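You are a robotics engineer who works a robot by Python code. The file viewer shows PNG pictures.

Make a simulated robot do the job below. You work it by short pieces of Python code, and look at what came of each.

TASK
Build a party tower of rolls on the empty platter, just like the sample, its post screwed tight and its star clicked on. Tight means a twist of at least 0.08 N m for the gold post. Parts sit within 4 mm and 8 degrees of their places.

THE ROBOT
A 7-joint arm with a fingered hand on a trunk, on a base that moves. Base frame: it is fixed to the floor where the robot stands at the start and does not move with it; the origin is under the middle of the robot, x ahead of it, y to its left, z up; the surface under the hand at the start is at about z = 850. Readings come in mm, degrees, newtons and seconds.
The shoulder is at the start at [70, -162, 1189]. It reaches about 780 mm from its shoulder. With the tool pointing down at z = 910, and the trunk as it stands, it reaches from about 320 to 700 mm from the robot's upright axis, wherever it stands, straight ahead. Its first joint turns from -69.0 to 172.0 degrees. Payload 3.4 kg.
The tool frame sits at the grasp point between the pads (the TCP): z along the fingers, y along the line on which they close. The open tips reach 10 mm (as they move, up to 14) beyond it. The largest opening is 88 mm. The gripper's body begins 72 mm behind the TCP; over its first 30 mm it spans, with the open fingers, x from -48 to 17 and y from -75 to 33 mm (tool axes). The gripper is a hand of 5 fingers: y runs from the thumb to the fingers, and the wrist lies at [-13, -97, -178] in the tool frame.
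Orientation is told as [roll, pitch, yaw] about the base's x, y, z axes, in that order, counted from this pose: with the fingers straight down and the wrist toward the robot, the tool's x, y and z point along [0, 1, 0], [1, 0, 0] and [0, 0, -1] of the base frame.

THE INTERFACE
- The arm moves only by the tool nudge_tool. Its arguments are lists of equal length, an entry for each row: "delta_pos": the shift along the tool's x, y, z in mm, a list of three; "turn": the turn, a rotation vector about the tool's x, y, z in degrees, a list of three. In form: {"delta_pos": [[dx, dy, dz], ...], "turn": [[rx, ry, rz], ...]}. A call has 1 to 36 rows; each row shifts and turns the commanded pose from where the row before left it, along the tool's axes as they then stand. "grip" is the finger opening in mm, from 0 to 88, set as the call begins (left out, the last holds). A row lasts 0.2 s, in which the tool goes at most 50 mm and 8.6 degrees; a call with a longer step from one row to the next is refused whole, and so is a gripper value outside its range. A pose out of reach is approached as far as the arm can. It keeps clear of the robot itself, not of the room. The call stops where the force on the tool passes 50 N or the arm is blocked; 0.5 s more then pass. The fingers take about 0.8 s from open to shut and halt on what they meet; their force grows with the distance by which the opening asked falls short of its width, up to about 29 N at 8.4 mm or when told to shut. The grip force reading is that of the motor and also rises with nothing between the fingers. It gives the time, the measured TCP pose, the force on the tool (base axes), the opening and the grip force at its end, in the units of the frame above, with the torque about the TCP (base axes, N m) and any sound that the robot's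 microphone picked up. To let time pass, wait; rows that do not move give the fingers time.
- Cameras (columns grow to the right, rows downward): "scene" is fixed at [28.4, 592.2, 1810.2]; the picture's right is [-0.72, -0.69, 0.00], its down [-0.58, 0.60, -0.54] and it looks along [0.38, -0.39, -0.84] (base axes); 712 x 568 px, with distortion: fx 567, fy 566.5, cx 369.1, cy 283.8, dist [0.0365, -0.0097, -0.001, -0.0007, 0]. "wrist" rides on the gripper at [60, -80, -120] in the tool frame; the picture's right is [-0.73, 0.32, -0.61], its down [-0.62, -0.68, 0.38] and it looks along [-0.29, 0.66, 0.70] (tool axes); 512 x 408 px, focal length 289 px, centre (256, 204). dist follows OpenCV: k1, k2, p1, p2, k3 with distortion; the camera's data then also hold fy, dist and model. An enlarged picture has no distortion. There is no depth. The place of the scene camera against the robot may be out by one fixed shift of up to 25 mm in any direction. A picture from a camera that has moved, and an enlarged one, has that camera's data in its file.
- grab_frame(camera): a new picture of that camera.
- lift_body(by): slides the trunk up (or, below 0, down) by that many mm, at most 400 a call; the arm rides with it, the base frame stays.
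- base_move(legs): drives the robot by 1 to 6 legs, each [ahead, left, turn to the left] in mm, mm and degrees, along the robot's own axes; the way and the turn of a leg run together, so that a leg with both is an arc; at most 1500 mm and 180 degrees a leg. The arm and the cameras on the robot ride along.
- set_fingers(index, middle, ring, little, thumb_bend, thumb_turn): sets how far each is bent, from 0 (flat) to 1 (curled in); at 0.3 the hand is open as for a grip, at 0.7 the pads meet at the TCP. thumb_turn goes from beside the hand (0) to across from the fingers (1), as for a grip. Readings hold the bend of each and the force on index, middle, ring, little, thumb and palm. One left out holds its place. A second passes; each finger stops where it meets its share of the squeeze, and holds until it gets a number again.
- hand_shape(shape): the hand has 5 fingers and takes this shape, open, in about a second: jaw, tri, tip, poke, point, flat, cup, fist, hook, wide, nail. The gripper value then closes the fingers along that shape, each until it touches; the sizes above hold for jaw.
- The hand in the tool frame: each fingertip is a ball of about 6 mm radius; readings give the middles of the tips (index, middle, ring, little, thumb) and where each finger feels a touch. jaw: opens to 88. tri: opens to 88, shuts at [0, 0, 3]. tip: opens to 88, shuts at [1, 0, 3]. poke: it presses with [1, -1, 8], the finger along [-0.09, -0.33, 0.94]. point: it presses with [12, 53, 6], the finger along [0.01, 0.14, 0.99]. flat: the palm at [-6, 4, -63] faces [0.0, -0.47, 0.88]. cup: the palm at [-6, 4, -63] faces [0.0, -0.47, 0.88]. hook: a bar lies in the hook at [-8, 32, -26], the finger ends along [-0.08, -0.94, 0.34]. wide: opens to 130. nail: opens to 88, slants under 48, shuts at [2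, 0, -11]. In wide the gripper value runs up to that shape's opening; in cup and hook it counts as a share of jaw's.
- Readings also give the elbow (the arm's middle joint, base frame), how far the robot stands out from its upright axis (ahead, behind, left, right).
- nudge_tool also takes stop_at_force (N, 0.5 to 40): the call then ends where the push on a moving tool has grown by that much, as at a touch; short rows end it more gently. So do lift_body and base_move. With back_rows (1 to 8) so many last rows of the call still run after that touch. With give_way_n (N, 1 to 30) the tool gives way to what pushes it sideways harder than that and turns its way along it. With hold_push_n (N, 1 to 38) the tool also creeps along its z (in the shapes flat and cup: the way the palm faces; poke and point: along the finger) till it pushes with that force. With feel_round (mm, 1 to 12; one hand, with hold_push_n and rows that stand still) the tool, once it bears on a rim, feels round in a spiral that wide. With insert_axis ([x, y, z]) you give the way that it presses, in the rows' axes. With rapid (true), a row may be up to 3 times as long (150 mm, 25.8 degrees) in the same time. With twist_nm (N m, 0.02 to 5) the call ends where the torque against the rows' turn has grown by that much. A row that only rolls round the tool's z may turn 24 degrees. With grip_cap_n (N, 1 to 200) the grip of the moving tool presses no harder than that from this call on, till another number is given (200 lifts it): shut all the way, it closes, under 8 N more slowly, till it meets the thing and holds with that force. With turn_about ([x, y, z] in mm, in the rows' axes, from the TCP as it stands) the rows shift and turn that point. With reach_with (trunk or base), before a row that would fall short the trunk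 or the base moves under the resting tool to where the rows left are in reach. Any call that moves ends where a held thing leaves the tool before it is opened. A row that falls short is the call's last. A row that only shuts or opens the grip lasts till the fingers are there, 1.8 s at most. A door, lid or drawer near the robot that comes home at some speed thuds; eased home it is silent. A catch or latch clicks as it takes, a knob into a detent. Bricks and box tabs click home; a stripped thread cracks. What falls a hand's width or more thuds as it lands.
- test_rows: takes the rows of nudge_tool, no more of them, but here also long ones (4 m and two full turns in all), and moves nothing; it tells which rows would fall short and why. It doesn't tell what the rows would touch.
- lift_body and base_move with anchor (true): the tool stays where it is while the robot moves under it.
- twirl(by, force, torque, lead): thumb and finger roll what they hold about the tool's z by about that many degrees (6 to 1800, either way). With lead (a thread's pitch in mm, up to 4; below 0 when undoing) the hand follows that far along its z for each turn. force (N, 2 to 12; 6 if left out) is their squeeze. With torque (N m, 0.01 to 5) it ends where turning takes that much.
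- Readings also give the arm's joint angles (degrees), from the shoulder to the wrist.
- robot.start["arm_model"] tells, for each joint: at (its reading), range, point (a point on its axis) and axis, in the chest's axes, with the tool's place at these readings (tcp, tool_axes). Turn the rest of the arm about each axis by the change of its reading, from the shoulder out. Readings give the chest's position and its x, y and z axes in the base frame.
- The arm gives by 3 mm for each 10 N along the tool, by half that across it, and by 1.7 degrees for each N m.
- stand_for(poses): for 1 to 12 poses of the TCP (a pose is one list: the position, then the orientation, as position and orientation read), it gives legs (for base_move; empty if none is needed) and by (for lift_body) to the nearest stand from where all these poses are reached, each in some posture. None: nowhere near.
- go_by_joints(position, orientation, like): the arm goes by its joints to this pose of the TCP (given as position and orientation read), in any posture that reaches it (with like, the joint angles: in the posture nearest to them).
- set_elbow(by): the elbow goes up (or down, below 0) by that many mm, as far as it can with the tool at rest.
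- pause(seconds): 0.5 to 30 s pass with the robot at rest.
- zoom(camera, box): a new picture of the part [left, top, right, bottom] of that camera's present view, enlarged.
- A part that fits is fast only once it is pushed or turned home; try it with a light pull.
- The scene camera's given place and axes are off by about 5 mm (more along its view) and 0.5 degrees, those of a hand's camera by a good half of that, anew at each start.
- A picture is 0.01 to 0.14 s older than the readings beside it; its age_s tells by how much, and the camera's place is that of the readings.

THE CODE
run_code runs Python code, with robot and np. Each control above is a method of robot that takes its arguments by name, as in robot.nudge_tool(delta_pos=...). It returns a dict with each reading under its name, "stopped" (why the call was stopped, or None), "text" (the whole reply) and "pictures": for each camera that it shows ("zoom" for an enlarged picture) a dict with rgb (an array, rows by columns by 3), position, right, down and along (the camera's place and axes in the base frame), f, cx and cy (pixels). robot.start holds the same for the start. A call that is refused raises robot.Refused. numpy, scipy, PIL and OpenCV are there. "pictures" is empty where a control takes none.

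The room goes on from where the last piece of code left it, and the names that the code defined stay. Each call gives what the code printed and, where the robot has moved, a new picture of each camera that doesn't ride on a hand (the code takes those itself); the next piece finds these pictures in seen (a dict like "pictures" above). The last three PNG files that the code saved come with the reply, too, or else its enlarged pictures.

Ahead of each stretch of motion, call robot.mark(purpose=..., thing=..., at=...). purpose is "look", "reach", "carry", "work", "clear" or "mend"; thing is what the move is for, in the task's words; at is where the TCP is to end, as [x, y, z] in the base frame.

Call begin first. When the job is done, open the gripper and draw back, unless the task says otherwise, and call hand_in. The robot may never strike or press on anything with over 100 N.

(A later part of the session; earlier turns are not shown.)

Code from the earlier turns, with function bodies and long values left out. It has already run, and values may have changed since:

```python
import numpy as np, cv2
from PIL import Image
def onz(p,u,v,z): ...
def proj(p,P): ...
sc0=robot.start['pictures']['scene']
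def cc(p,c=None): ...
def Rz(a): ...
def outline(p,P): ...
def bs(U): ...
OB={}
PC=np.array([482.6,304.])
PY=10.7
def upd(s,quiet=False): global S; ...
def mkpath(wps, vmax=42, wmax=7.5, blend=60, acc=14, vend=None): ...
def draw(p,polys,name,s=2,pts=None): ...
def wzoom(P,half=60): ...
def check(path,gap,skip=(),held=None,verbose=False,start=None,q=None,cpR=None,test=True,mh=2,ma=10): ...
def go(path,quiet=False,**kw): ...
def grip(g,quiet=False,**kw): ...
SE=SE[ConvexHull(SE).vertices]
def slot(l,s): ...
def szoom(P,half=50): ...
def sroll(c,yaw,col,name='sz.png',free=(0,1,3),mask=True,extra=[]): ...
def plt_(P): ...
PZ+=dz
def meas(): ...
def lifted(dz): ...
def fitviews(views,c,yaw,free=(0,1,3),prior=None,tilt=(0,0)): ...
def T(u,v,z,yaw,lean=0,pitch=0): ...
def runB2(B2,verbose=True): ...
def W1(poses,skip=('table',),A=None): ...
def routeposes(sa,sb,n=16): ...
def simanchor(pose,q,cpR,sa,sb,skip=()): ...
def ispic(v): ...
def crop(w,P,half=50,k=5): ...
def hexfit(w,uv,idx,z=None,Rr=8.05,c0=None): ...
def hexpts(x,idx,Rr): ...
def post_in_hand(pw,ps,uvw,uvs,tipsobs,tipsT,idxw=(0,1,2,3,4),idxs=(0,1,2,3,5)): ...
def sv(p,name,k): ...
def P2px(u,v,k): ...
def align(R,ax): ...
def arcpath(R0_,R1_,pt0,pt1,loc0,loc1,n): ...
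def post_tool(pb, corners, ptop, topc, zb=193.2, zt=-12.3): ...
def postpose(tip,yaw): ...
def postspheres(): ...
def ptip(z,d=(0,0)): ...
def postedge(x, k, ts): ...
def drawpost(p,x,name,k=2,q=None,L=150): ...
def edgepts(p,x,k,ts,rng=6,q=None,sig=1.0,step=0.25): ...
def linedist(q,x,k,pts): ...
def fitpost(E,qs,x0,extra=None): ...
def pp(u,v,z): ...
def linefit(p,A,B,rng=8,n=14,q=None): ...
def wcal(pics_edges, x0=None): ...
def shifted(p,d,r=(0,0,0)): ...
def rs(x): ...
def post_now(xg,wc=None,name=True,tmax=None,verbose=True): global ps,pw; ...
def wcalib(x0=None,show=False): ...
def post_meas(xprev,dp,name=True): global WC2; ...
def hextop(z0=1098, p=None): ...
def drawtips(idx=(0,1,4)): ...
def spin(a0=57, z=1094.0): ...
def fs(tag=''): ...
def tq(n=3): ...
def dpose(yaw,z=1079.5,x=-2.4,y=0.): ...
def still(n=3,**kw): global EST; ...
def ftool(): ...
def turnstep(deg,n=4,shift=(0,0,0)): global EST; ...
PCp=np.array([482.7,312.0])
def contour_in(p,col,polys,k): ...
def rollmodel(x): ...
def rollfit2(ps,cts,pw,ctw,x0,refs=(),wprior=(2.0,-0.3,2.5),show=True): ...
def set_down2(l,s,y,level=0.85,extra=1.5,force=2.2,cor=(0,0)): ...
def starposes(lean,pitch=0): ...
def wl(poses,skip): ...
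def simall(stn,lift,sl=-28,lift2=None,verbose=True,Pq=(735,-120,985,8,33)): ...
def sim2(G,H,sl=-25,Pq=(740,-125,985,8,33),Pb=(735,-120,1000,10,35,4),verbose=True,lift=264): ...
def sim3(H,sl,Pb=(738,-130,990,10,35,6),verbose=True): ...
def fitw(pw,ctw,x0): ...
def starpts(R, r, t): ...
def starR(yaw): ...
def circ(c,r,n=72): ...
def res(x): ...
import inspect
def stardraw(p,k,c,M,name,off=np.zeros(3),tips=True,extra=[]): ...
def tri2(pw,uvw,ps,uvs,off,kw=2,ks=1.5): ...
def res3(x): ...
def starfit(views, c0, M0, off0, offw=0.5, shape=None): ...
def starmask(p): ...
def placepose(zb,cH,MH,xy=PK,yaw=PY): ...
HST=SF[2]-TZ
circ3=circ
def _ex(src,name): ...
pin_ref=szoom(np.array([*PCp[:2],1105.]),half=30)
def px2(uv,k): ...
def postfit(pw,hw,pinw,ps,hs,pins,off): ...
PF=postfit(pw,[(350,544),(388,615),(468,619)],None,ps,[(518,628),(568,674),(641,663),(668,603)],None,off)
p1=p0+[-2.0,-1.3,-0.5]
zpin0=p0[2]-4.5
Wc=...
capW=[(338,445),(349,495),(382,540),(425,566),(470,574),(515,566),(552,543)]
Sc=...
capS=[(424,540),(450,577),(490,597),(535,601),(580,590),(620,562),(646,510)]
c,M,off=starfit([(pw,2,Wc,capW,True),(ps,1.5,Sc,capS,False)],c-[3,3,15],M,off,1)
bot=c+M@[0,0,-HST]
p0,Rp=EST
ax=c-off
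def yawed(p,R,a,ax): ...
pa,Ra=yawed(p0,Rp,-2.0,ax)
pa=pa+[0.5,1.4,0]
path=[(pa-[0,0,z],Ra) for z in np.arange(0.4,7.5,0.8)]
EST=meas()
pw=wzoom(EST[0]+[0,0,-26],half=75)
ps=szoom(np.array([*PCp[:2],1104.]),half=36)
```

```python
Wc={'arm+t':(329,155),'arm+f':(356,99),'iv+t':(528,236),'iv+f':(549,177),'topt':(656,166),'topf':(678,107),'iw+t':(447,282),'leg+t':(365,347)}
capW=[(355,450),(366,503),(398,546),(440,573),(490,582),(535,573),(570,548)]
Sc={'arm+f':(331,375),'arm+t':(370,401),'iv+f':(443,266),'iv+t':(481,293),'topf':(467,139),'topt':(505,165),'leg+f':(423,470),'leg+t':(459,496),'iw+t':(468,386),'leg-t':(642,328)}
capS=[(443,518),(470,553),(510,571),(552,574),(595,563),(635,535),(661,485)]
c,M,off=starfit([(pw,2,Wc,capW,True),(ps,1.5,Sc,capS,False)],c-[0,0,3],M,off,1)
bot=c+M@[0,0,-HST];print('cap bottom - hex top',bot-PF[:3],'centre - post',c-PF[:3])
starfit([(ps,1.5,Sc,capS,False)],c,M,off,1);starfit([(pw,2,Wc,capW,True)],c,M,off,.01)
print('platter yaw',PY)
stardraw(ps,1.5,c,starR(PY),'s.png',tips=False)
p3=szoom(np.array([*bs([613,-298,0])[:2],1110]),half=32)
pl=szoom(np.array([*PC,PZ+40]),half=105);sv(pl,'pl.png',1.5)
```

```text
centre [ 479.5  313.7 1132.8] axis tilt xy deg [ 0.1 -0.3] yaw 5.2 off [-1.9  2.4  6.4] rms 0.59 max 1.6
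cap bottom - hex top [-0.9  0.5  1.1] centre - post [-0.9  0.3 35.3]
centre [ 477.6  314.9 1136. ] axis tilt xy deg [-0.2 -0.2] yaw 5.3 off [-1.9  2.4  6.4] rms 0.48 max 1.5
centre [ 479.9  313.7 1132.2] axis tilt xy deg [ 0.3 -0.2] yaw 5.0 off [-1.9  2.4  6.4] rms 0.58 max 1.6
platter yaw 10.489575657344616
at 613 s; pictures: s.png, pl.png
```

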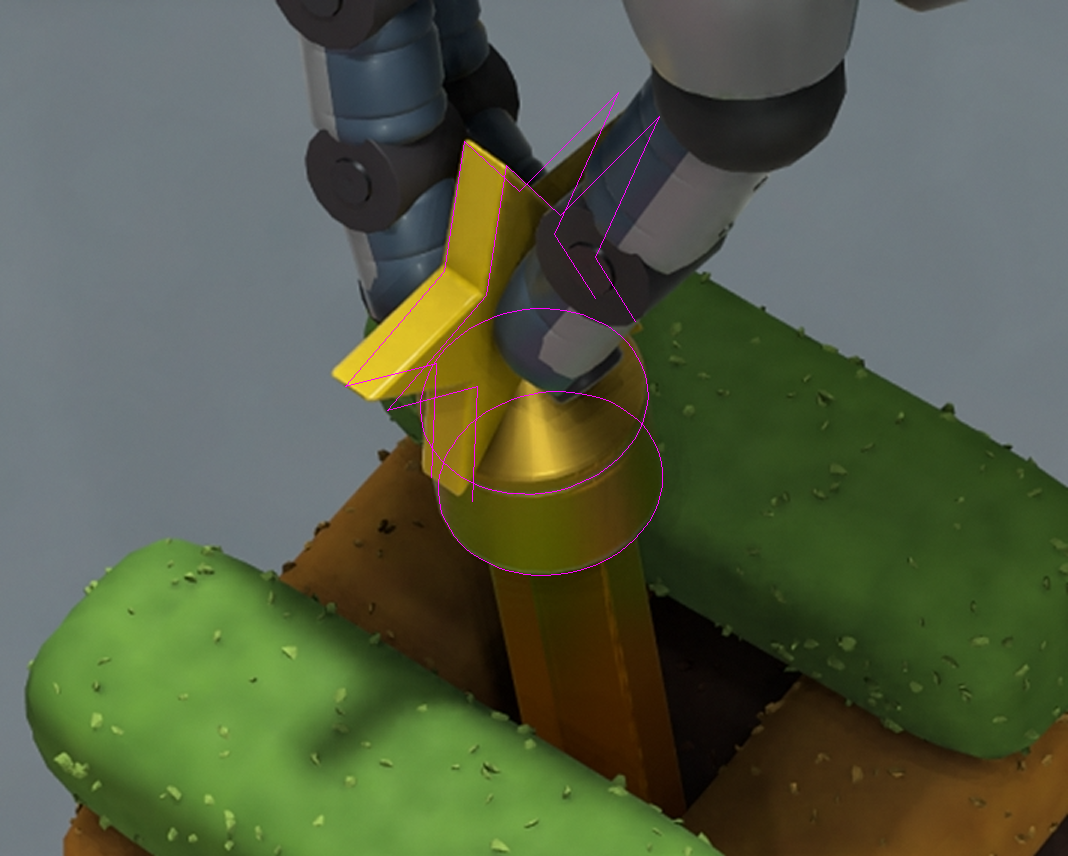

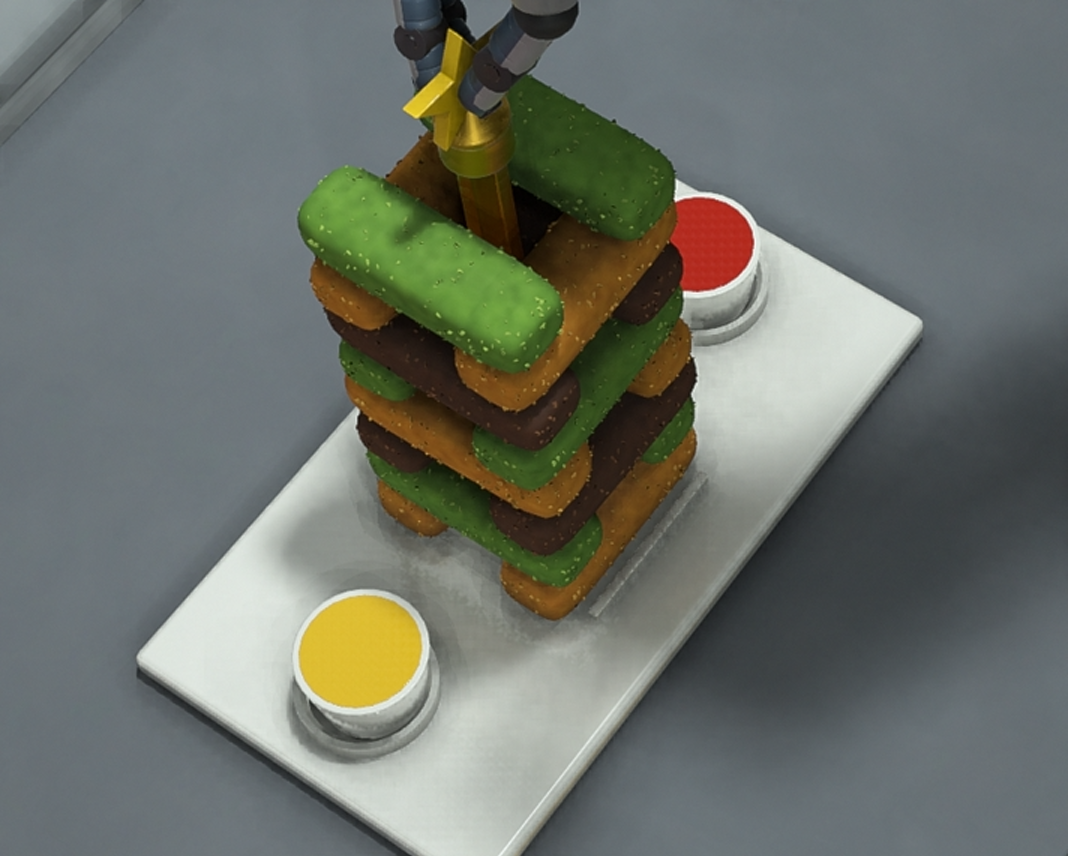

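```python
p0,Rp=EST
path=[(p0+[0,0,z],Rp) for z in [1,2,3,4,4.8,5.4,5.4,5.4,5.4]]
s=go(path,stop_at_force=9);EST=meas();print('up',EST[0][2]-p0[2])
ps2=szoom(np.array([*PCp[:2],1104.]),half=36);sv(ps2,'s.png',1.5)
```

```text
t 614.6 stop  | pos [482.7, 310.0, 1128.5] tb [ 536.2  203.8 1128.5] ori [22.1, -0.5, 3.5] | F [-1.0, -0.4, -1.9] gap 0.8 ff [7.3, 4.6, 12.3] False | q [55, 0, -76, 81, 21, -67, 85] sw 122 cz 1451.2
    mean force [0.13, -0.01, -1.03]
    touch [[7.8, 1.9, 3.4], [-6.8, 2.7, 2.5], None, None, [-0.2, -4.8, 1.5]]
   err [ 0.3 -0.4 -5.1] [-0.17, 0.2, -0.12]
up 0.2655978530044649
at 615 s; pictures: scene, s.png
```

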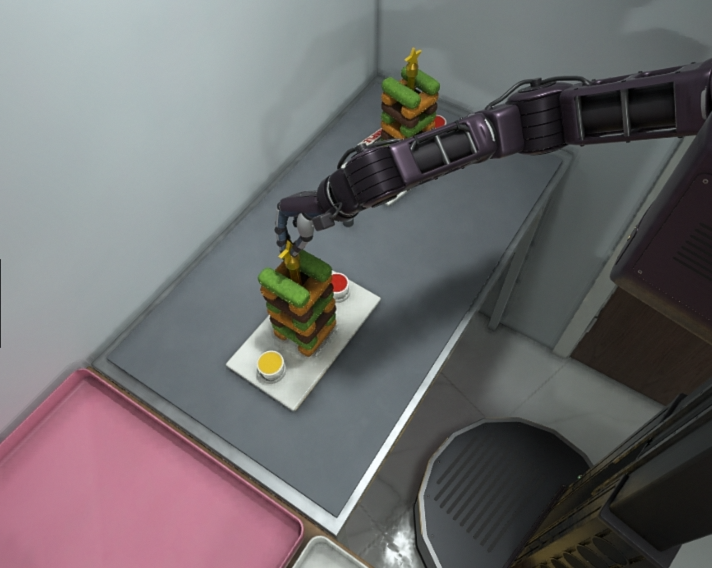

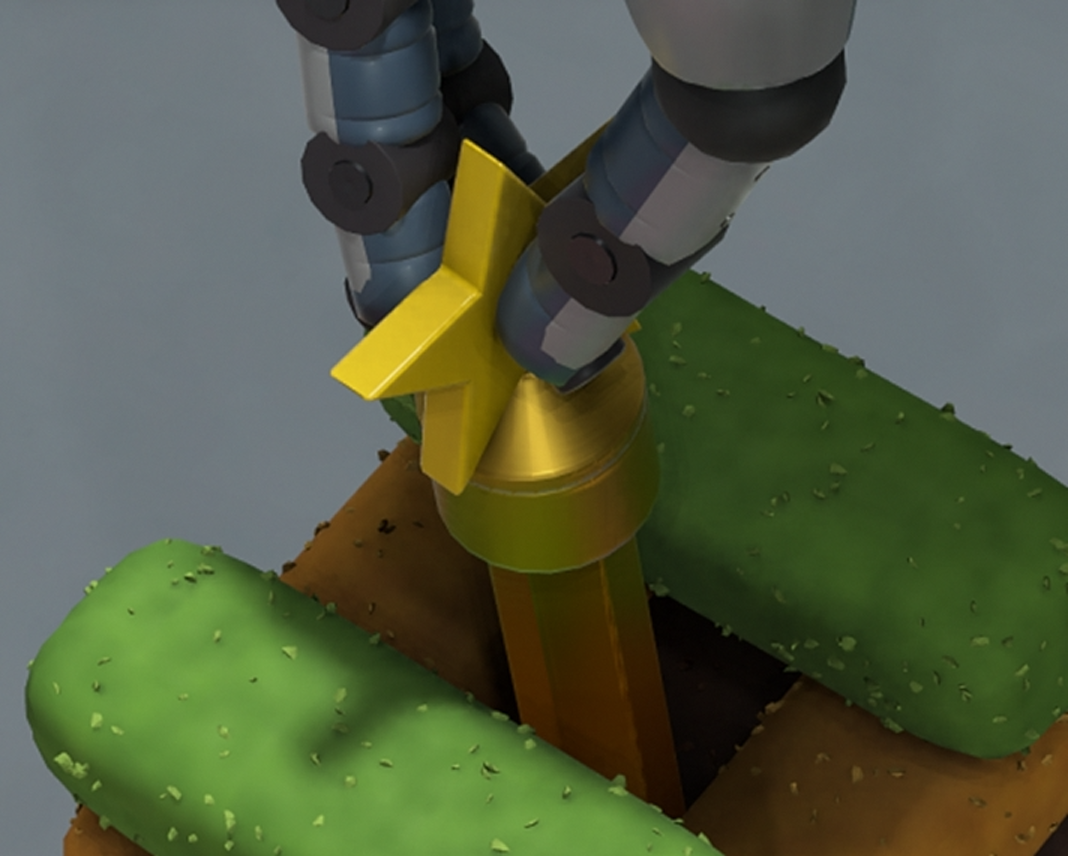

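```python
OB['star']=('box',np.array([*(c-off)[:2],(c-off)[2]+3]),5.2,np.array([2.7,23.5,21]))
OB['cap']=('cyl',(c-off)[:2],12,1092,1110)
p0,Rp=EST
endp=T(425,130,1185,2,-18)
path=mkpath([EST,lifted(58),endp],blend=22,vmax=30,acc=8)
if check(path,36,verbose=True):
    robot.mark(purpose='clear',thing='star',at=endp[0].round(1).tolist())
    grip(36);print(S['finger forces'])
    if max(S['finger forces'])<0.6:
        go(path);EST=meas()
pl=szoom(np.array([*PC,PZ+95]),half=115);sv(pl,'pl.png',1.5)
ps=szoom(np.array([*PCp[:2],1104.]),half=36);sv(ps,'s.png',1.5)
p4=szoom(np.array([*bs([613,-298,0])[:2],PZ+120]),half=95);sv(p4,'samp.png',1.5)
```

```text
0 [ 536.1  204.3 1134.1] [ 55.   0. -76.  82.  21. -68.  85.] sw 122 e 0.1 (5.6, 'star', 20) (161.3, 'star', 0) 
1 [ 536.1  204.3 1147.7] [ 56.   1. -75.  84.  22. -70.  85.] sw 122 e 0.3 (13.9, 'star', 25) (169.2, 'star', 0) 
2 [ 535.8  204.1 1168.5] [ 58.   1. -74.  86.  24. -73.  85.] sw 122 e 0.1 (18.4, 'star', 14) (182.1, 'star', 0) 
3 [ 525.8  197.4 1184.6] [ 59.   2. -73.  91.  26. -76.  84.] sw 121 e 0.1 (24.3, 'star', 14) (199.5, 'star', 0) 
4 [ 503.5  182.5 1185.8] [ 58.   7. -74.  98.  26. -78.  84.] sw 120 e 0.2 (23.7, 'star', 14) (216.8, 'star', 0) 
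5 [ 480.1  166.8 1185.5] [ 57.  11. -74. 106.  27. -80.  84.] sw 120 e 0.2 (37.5, 'star', 9) (235.4, 'star', 0) 
6 [ 456.9  151.3 1185.3] [ 58.  15. -77. 112.  29. -81.  85.] sw 116 e 0.2 (57.8, 'star', 9) (255.5, 'star', 0) 
7 [ 440.   140.  1185.1] [ 60.  18. -79. 117.  30. -81.  87.] sw 114 e 0.1 (75.3, 'star', 9) (270.7, 'star', 0) 
8 [ 429.4  132.9 1185. ] [ 60.  20. -80. 120.  30. -81.  87.] sw 112 e 0.0 (86.9, 'star', 9) (280.4, 'rightwall', 4) 
9 [ 425.  130. 1185.] [ 60.  21. -80. 121.  30. -81.  87.] sw 112 e 0.0 (91.7, 'star', 9) (276.9, 'rightwall', 4) 
10 rows; hand (5.6, 'star', 20, 0) arm (161.3, 'star', 0, 0) held  ikerr 0.3 margins [ 0. 23.] q end [ 60.  21. -80. 121.  30. -81.  87.] sw 112
t 616.2 stop  | pos [482.7, 309.9, 1128.9] tb [ 536.2  203.7 1128.9] ori [22.2, -0.5, 3.5] | F [0.4, 0.1, -0.2] gap 36.6 ff [0.1, 0.0, 0.0] False | q [55, 0, -76, 81, 21, -67, 85] sw 122 cz 1451.2
    mean force [0.08, -0.05, -0.09]
[0.1, 0.0, 0.1, 0.0, 0.0, 0.1]
t 618.9 stop  | pos [387.5, 214.2, 1186.4] tb [ 423.3  129.7 1186.4] ori [18.1, -0.4, 13.7] | F [-1.2, -0.8, 0.3] gap 36.6 ff [0.0, 0.1, 0.1] False | q [76, 21, -98, 121, 33, -72, 103] sw 93 cz 1451.7
   err [-0.6 -0.4  1.2] [0.21, -0.31, -0.16]
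at 619 s; pictures: scene, pl.png, s.png, samp.png
```

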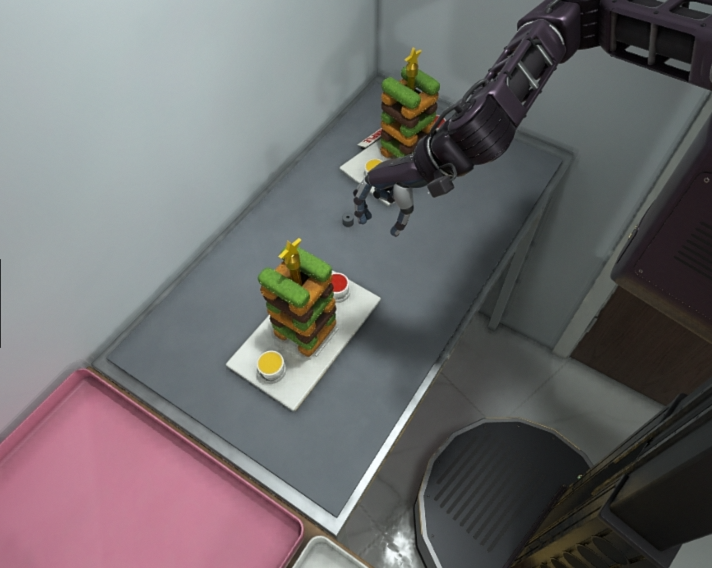

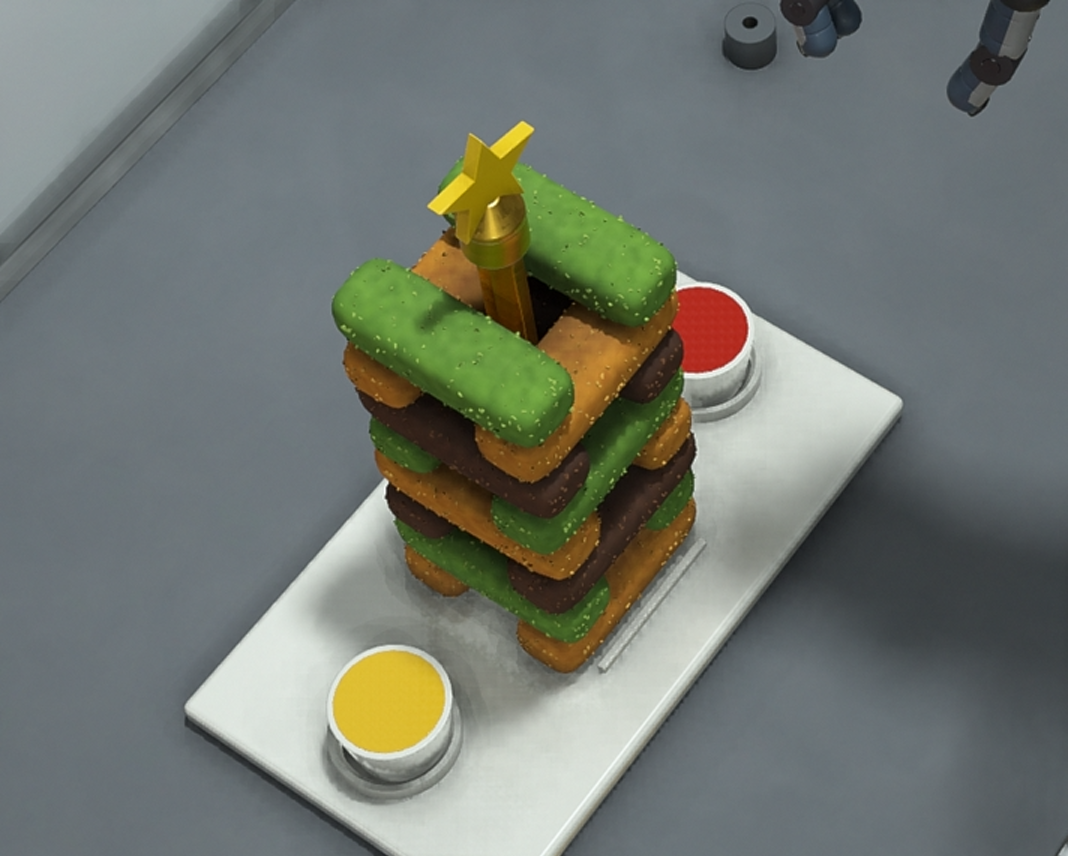

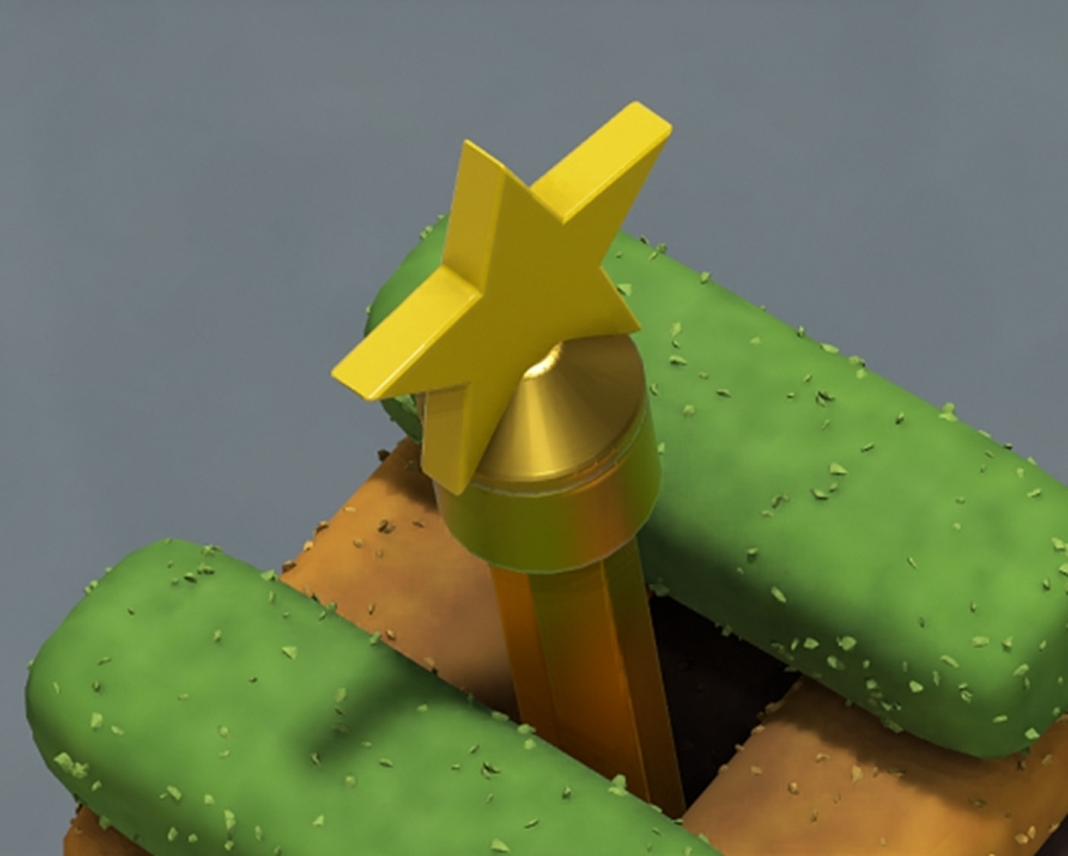

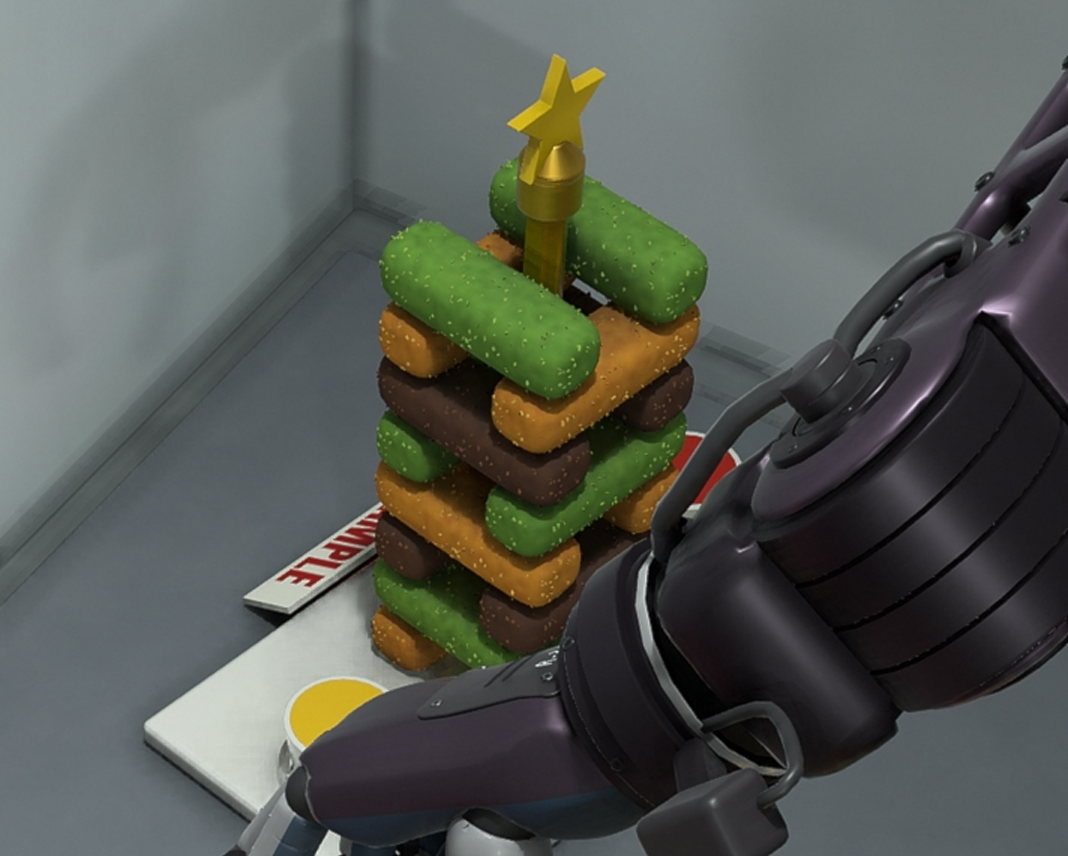

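```python
Sc={'arm+f':(331,375),'arm+t':(370,401),'iv+f':(443,266),'iv+t':(481,293),'topf':(467,139),'topt':(505,165),'leg+f':(423,470),'leg+t':(459,496),'iw+t':(468,386),'leg-t':(642,329),'arm-f':(636,100),'arm-t':(673,127),'iv-t':(565,221),'iw-t':(601,268),'iv-f':(529,187)}
cF,MF,_=starfit([(ps,1.5,Sc,capS,False)],c,M,off,1)
# platter direction from its top edges
q_=cc(pl);A=[onz(q_,*px2(uv,1.5),PZ) for uv in[(184,710),(386,480),(903,401),(541,855)]]
print('platter long edges',[round(np.degrees(np.arctan2(*(a-b)[[1,0]]))-90,1) for a,b in((A[0],A[1]),(A[3],A[2]))],'corners',plt_(A[0]),plt_(A[2]))
# post faces unchanged?
for uv,pp_,k in(((542,650),ps,1.5),((617,650),ps,1.5)): pass
for l,s_,col in((7,1,'g'),(7,-1,'g')):
    cs,yw=slot(l,s_);xs,e,_,ct=sroll(cs,yw,col,name=None,mask=False);print(l,s_,plt_(xs)-plt_(cs),round(xs[3]-yw,1),round(e,2))
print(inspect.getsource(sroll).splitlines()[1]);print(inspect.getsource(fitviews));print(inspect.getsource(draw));print(OB['yel'],OB['red'])
```

```text
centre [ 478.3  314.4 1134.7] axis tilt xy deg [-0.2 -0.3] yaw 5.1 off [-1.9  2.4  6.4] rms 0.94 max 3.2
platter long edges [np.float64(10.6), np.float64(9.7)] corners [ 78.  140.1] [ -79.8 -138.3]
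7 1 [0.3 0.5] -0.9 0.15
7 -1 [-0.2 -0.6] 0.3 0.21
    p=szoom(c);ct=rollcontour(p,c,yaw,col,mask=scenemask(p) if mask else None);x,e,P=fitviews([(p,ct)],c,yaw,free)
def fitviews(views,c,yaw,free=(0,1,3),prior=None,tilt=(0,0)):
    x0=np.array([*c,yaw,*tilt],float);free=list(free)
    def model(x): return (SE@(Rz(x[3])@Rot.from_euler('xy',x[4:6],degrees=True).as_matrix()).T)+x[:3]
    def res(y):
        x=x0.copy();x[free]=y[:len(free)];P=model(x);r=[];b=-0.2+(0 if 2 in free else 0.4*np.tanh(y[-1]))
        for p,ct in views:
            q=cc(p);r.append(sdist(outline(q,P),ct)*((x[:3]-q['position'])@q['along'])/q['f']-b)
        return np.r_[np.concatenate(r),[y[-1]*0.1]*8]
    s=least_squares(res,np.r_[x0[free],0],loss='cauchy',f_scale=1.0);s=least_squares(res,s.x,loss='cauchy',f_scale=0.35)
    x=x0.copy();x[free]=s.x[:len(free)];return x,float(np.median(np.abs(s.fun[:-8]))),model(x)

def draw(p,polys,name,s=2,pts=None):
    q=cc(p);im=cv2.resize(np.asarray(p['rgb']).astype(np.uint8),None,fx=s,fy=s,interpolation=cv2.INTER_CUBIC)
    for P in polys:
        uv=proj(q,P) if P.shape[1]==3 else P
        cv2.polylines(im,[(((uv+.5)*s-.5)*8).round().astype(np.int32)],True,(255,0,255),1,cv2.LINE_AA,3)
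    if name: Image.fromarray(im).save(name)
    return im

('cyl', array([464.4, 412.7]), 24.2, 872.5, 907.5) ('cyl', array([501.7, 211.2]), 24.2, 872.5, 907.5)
at 619 s; pictures: 1329_zoom.png, 1330_zoom.png
```

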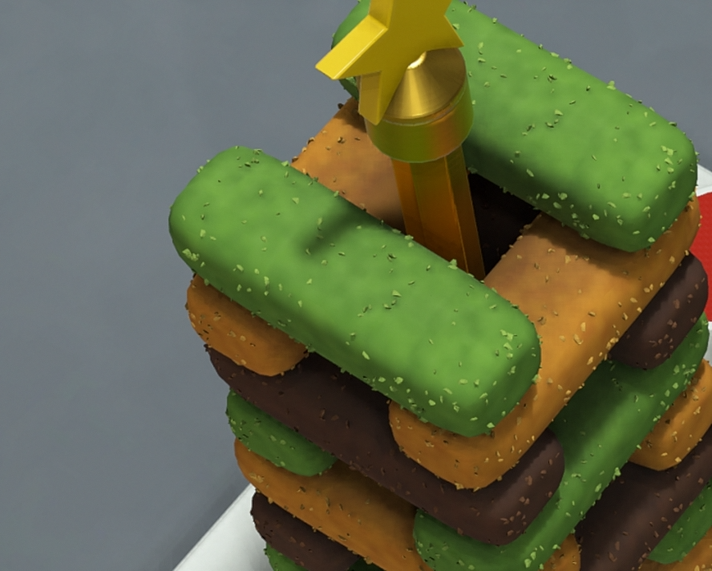

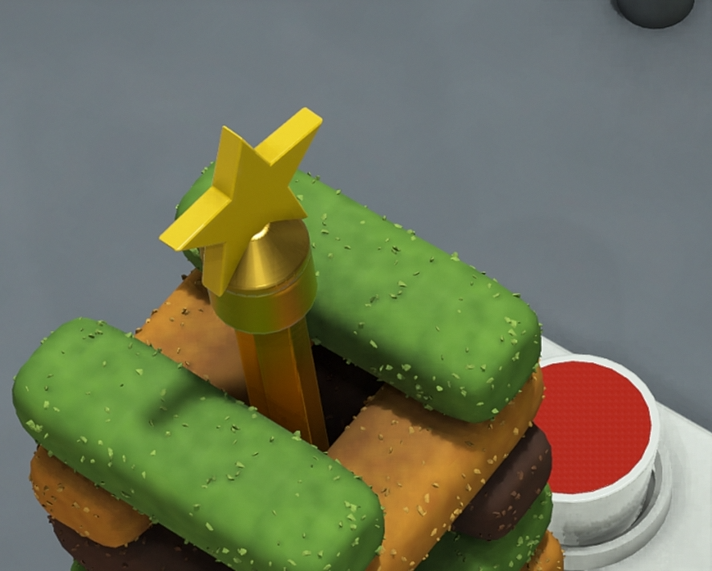

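```python
pv=szoom(np.array([*PC,PZ+85]),half=92);k=2;q_=cc(pv);im=cv2.resize(pv['rgb'],None,fx=k,fy=k,interpolation=cv2.INTER_CUBIC)
cover=np.zeros(im.shape[:2],np.uint8)
items=[]
for l in range(7,-1,-1):
    two=sorted([slot(l,s_) for s_ in(1,-1)],key=lambda t:np.linalg.norm(t[0]-q_['position']))
    items+=two
for cs,yw in items:
    uv=(outline(q_,SE@Rz(yw).T+cs)+.5)*k-.5;pts=(uv*8).round().astype(np.int32)
    ln=np.zeros_like(cover);cv2.polylines(ln,[pts],True,255,1,cv2.LINE_8,3);im[(ln>0)&(cover==0)]=(255,0,255);cv2.fillPoly(cover,[pts],255,cv2.LINE_8,3)
for nm in('yel','red'):
    uv=(proj(q_,circ3([*OB[nm][1],OB[nm][4]],OB[nm][2]))+.5)*k-.5;cv2.polylines(im,[(uv*8).round().astype(np.int32)],True,(0,255,255),1,cv2.LINE_AA,3)
Image.fromarray(im).save('ov.png')
now=szoom(np.array([*PCp[:2],1105.]),half=30)
Image.fromarray(cv2.resize(np.hstack([pin_ref['rgb'][400:560,290:480],now['rgb'][400:560,290:480]]),None,fx=3,fy=3,interpolation=cv2.INTER_CUBIC)).save('cmp.png')
s0=cv2.resize(np.hstack([sc0['rgb'],robot.grab_frame(camera='scene')['pictures']['scene']['rgb']]),None,fx=1.1,fy=1.1);Image.fromarray(s0).save('both.png')
```

```text
at 619 s; pictures: ov.png, cmp.png, both.png
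```

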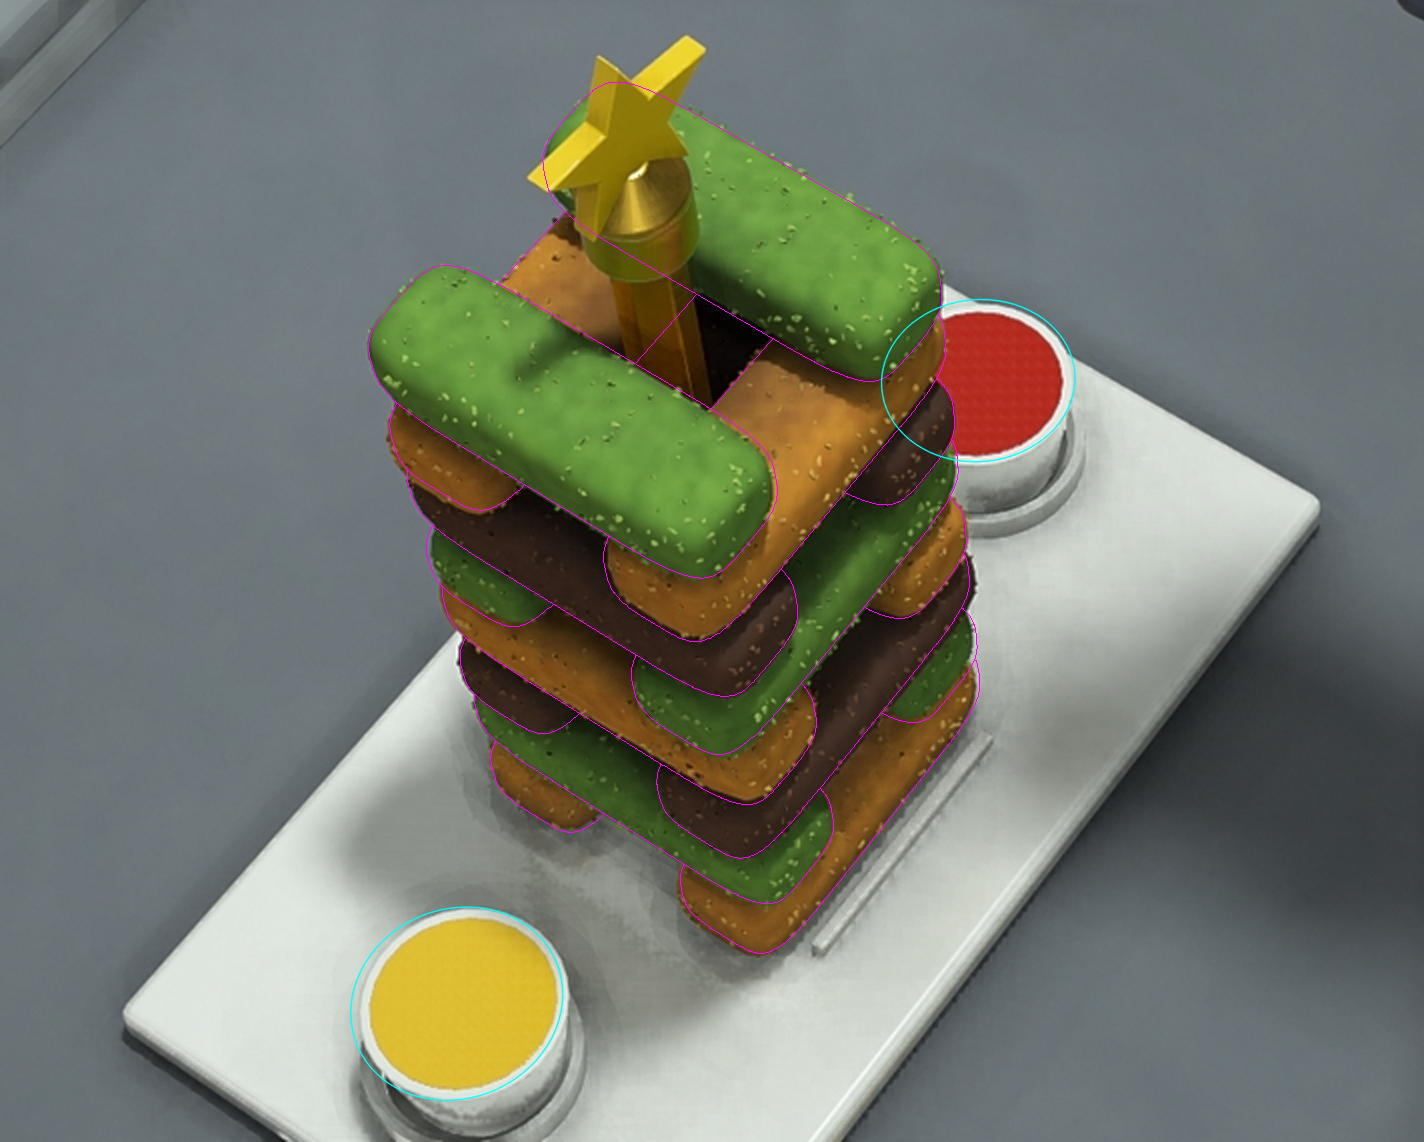

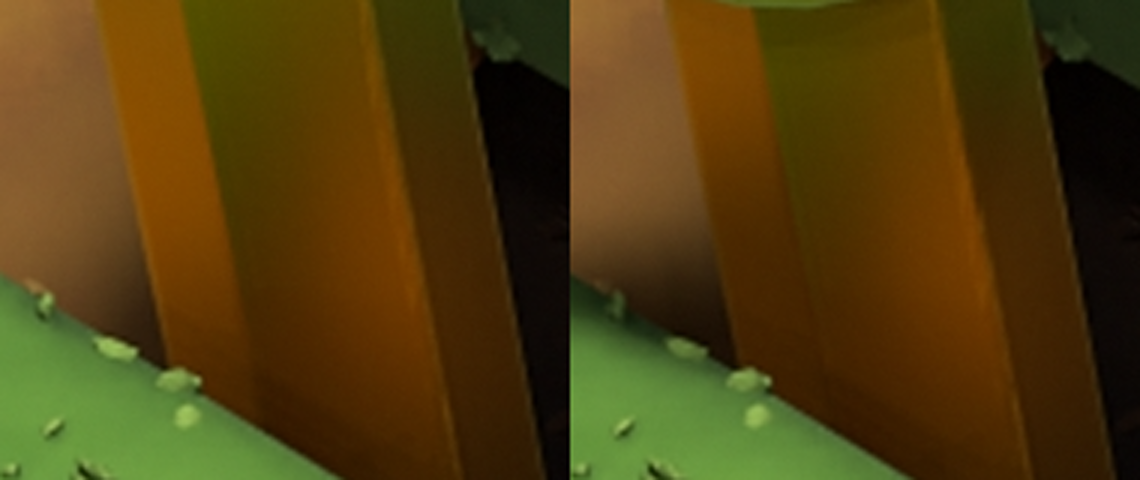

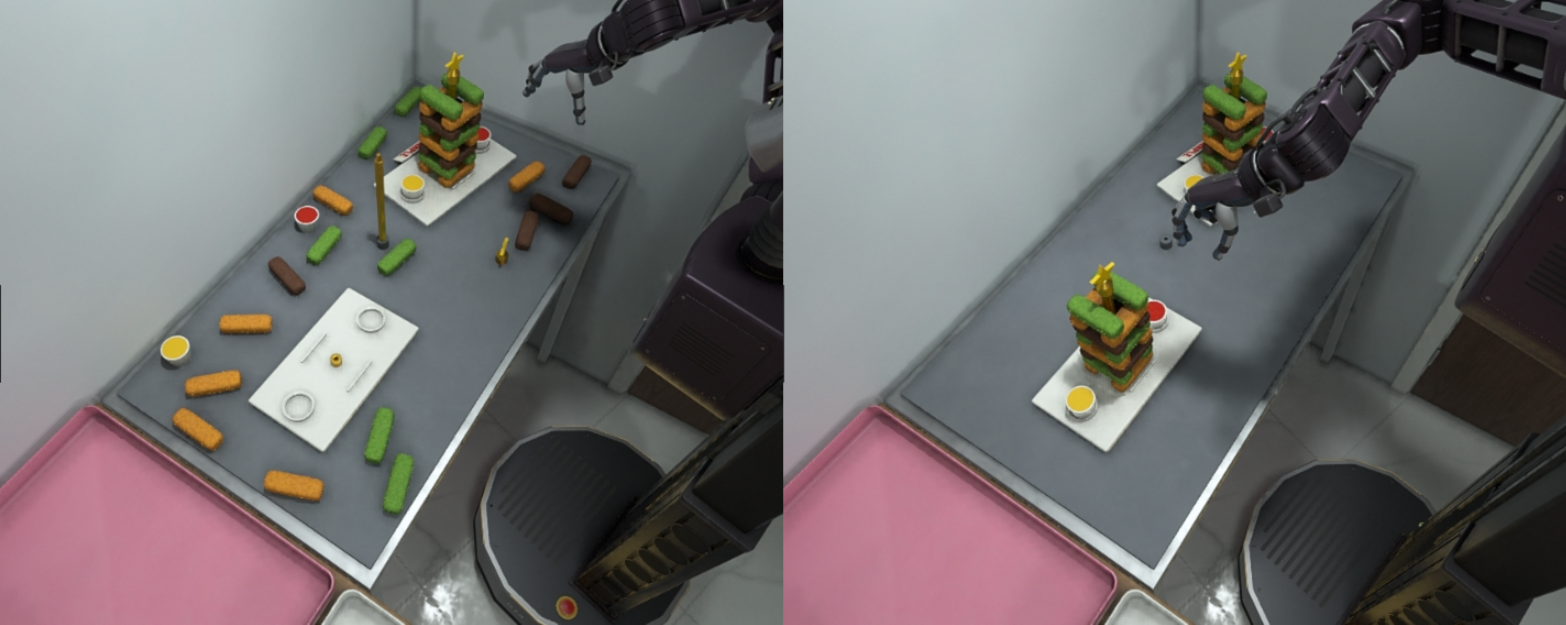

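Request:
hand_in()

```text
Handed in.
```

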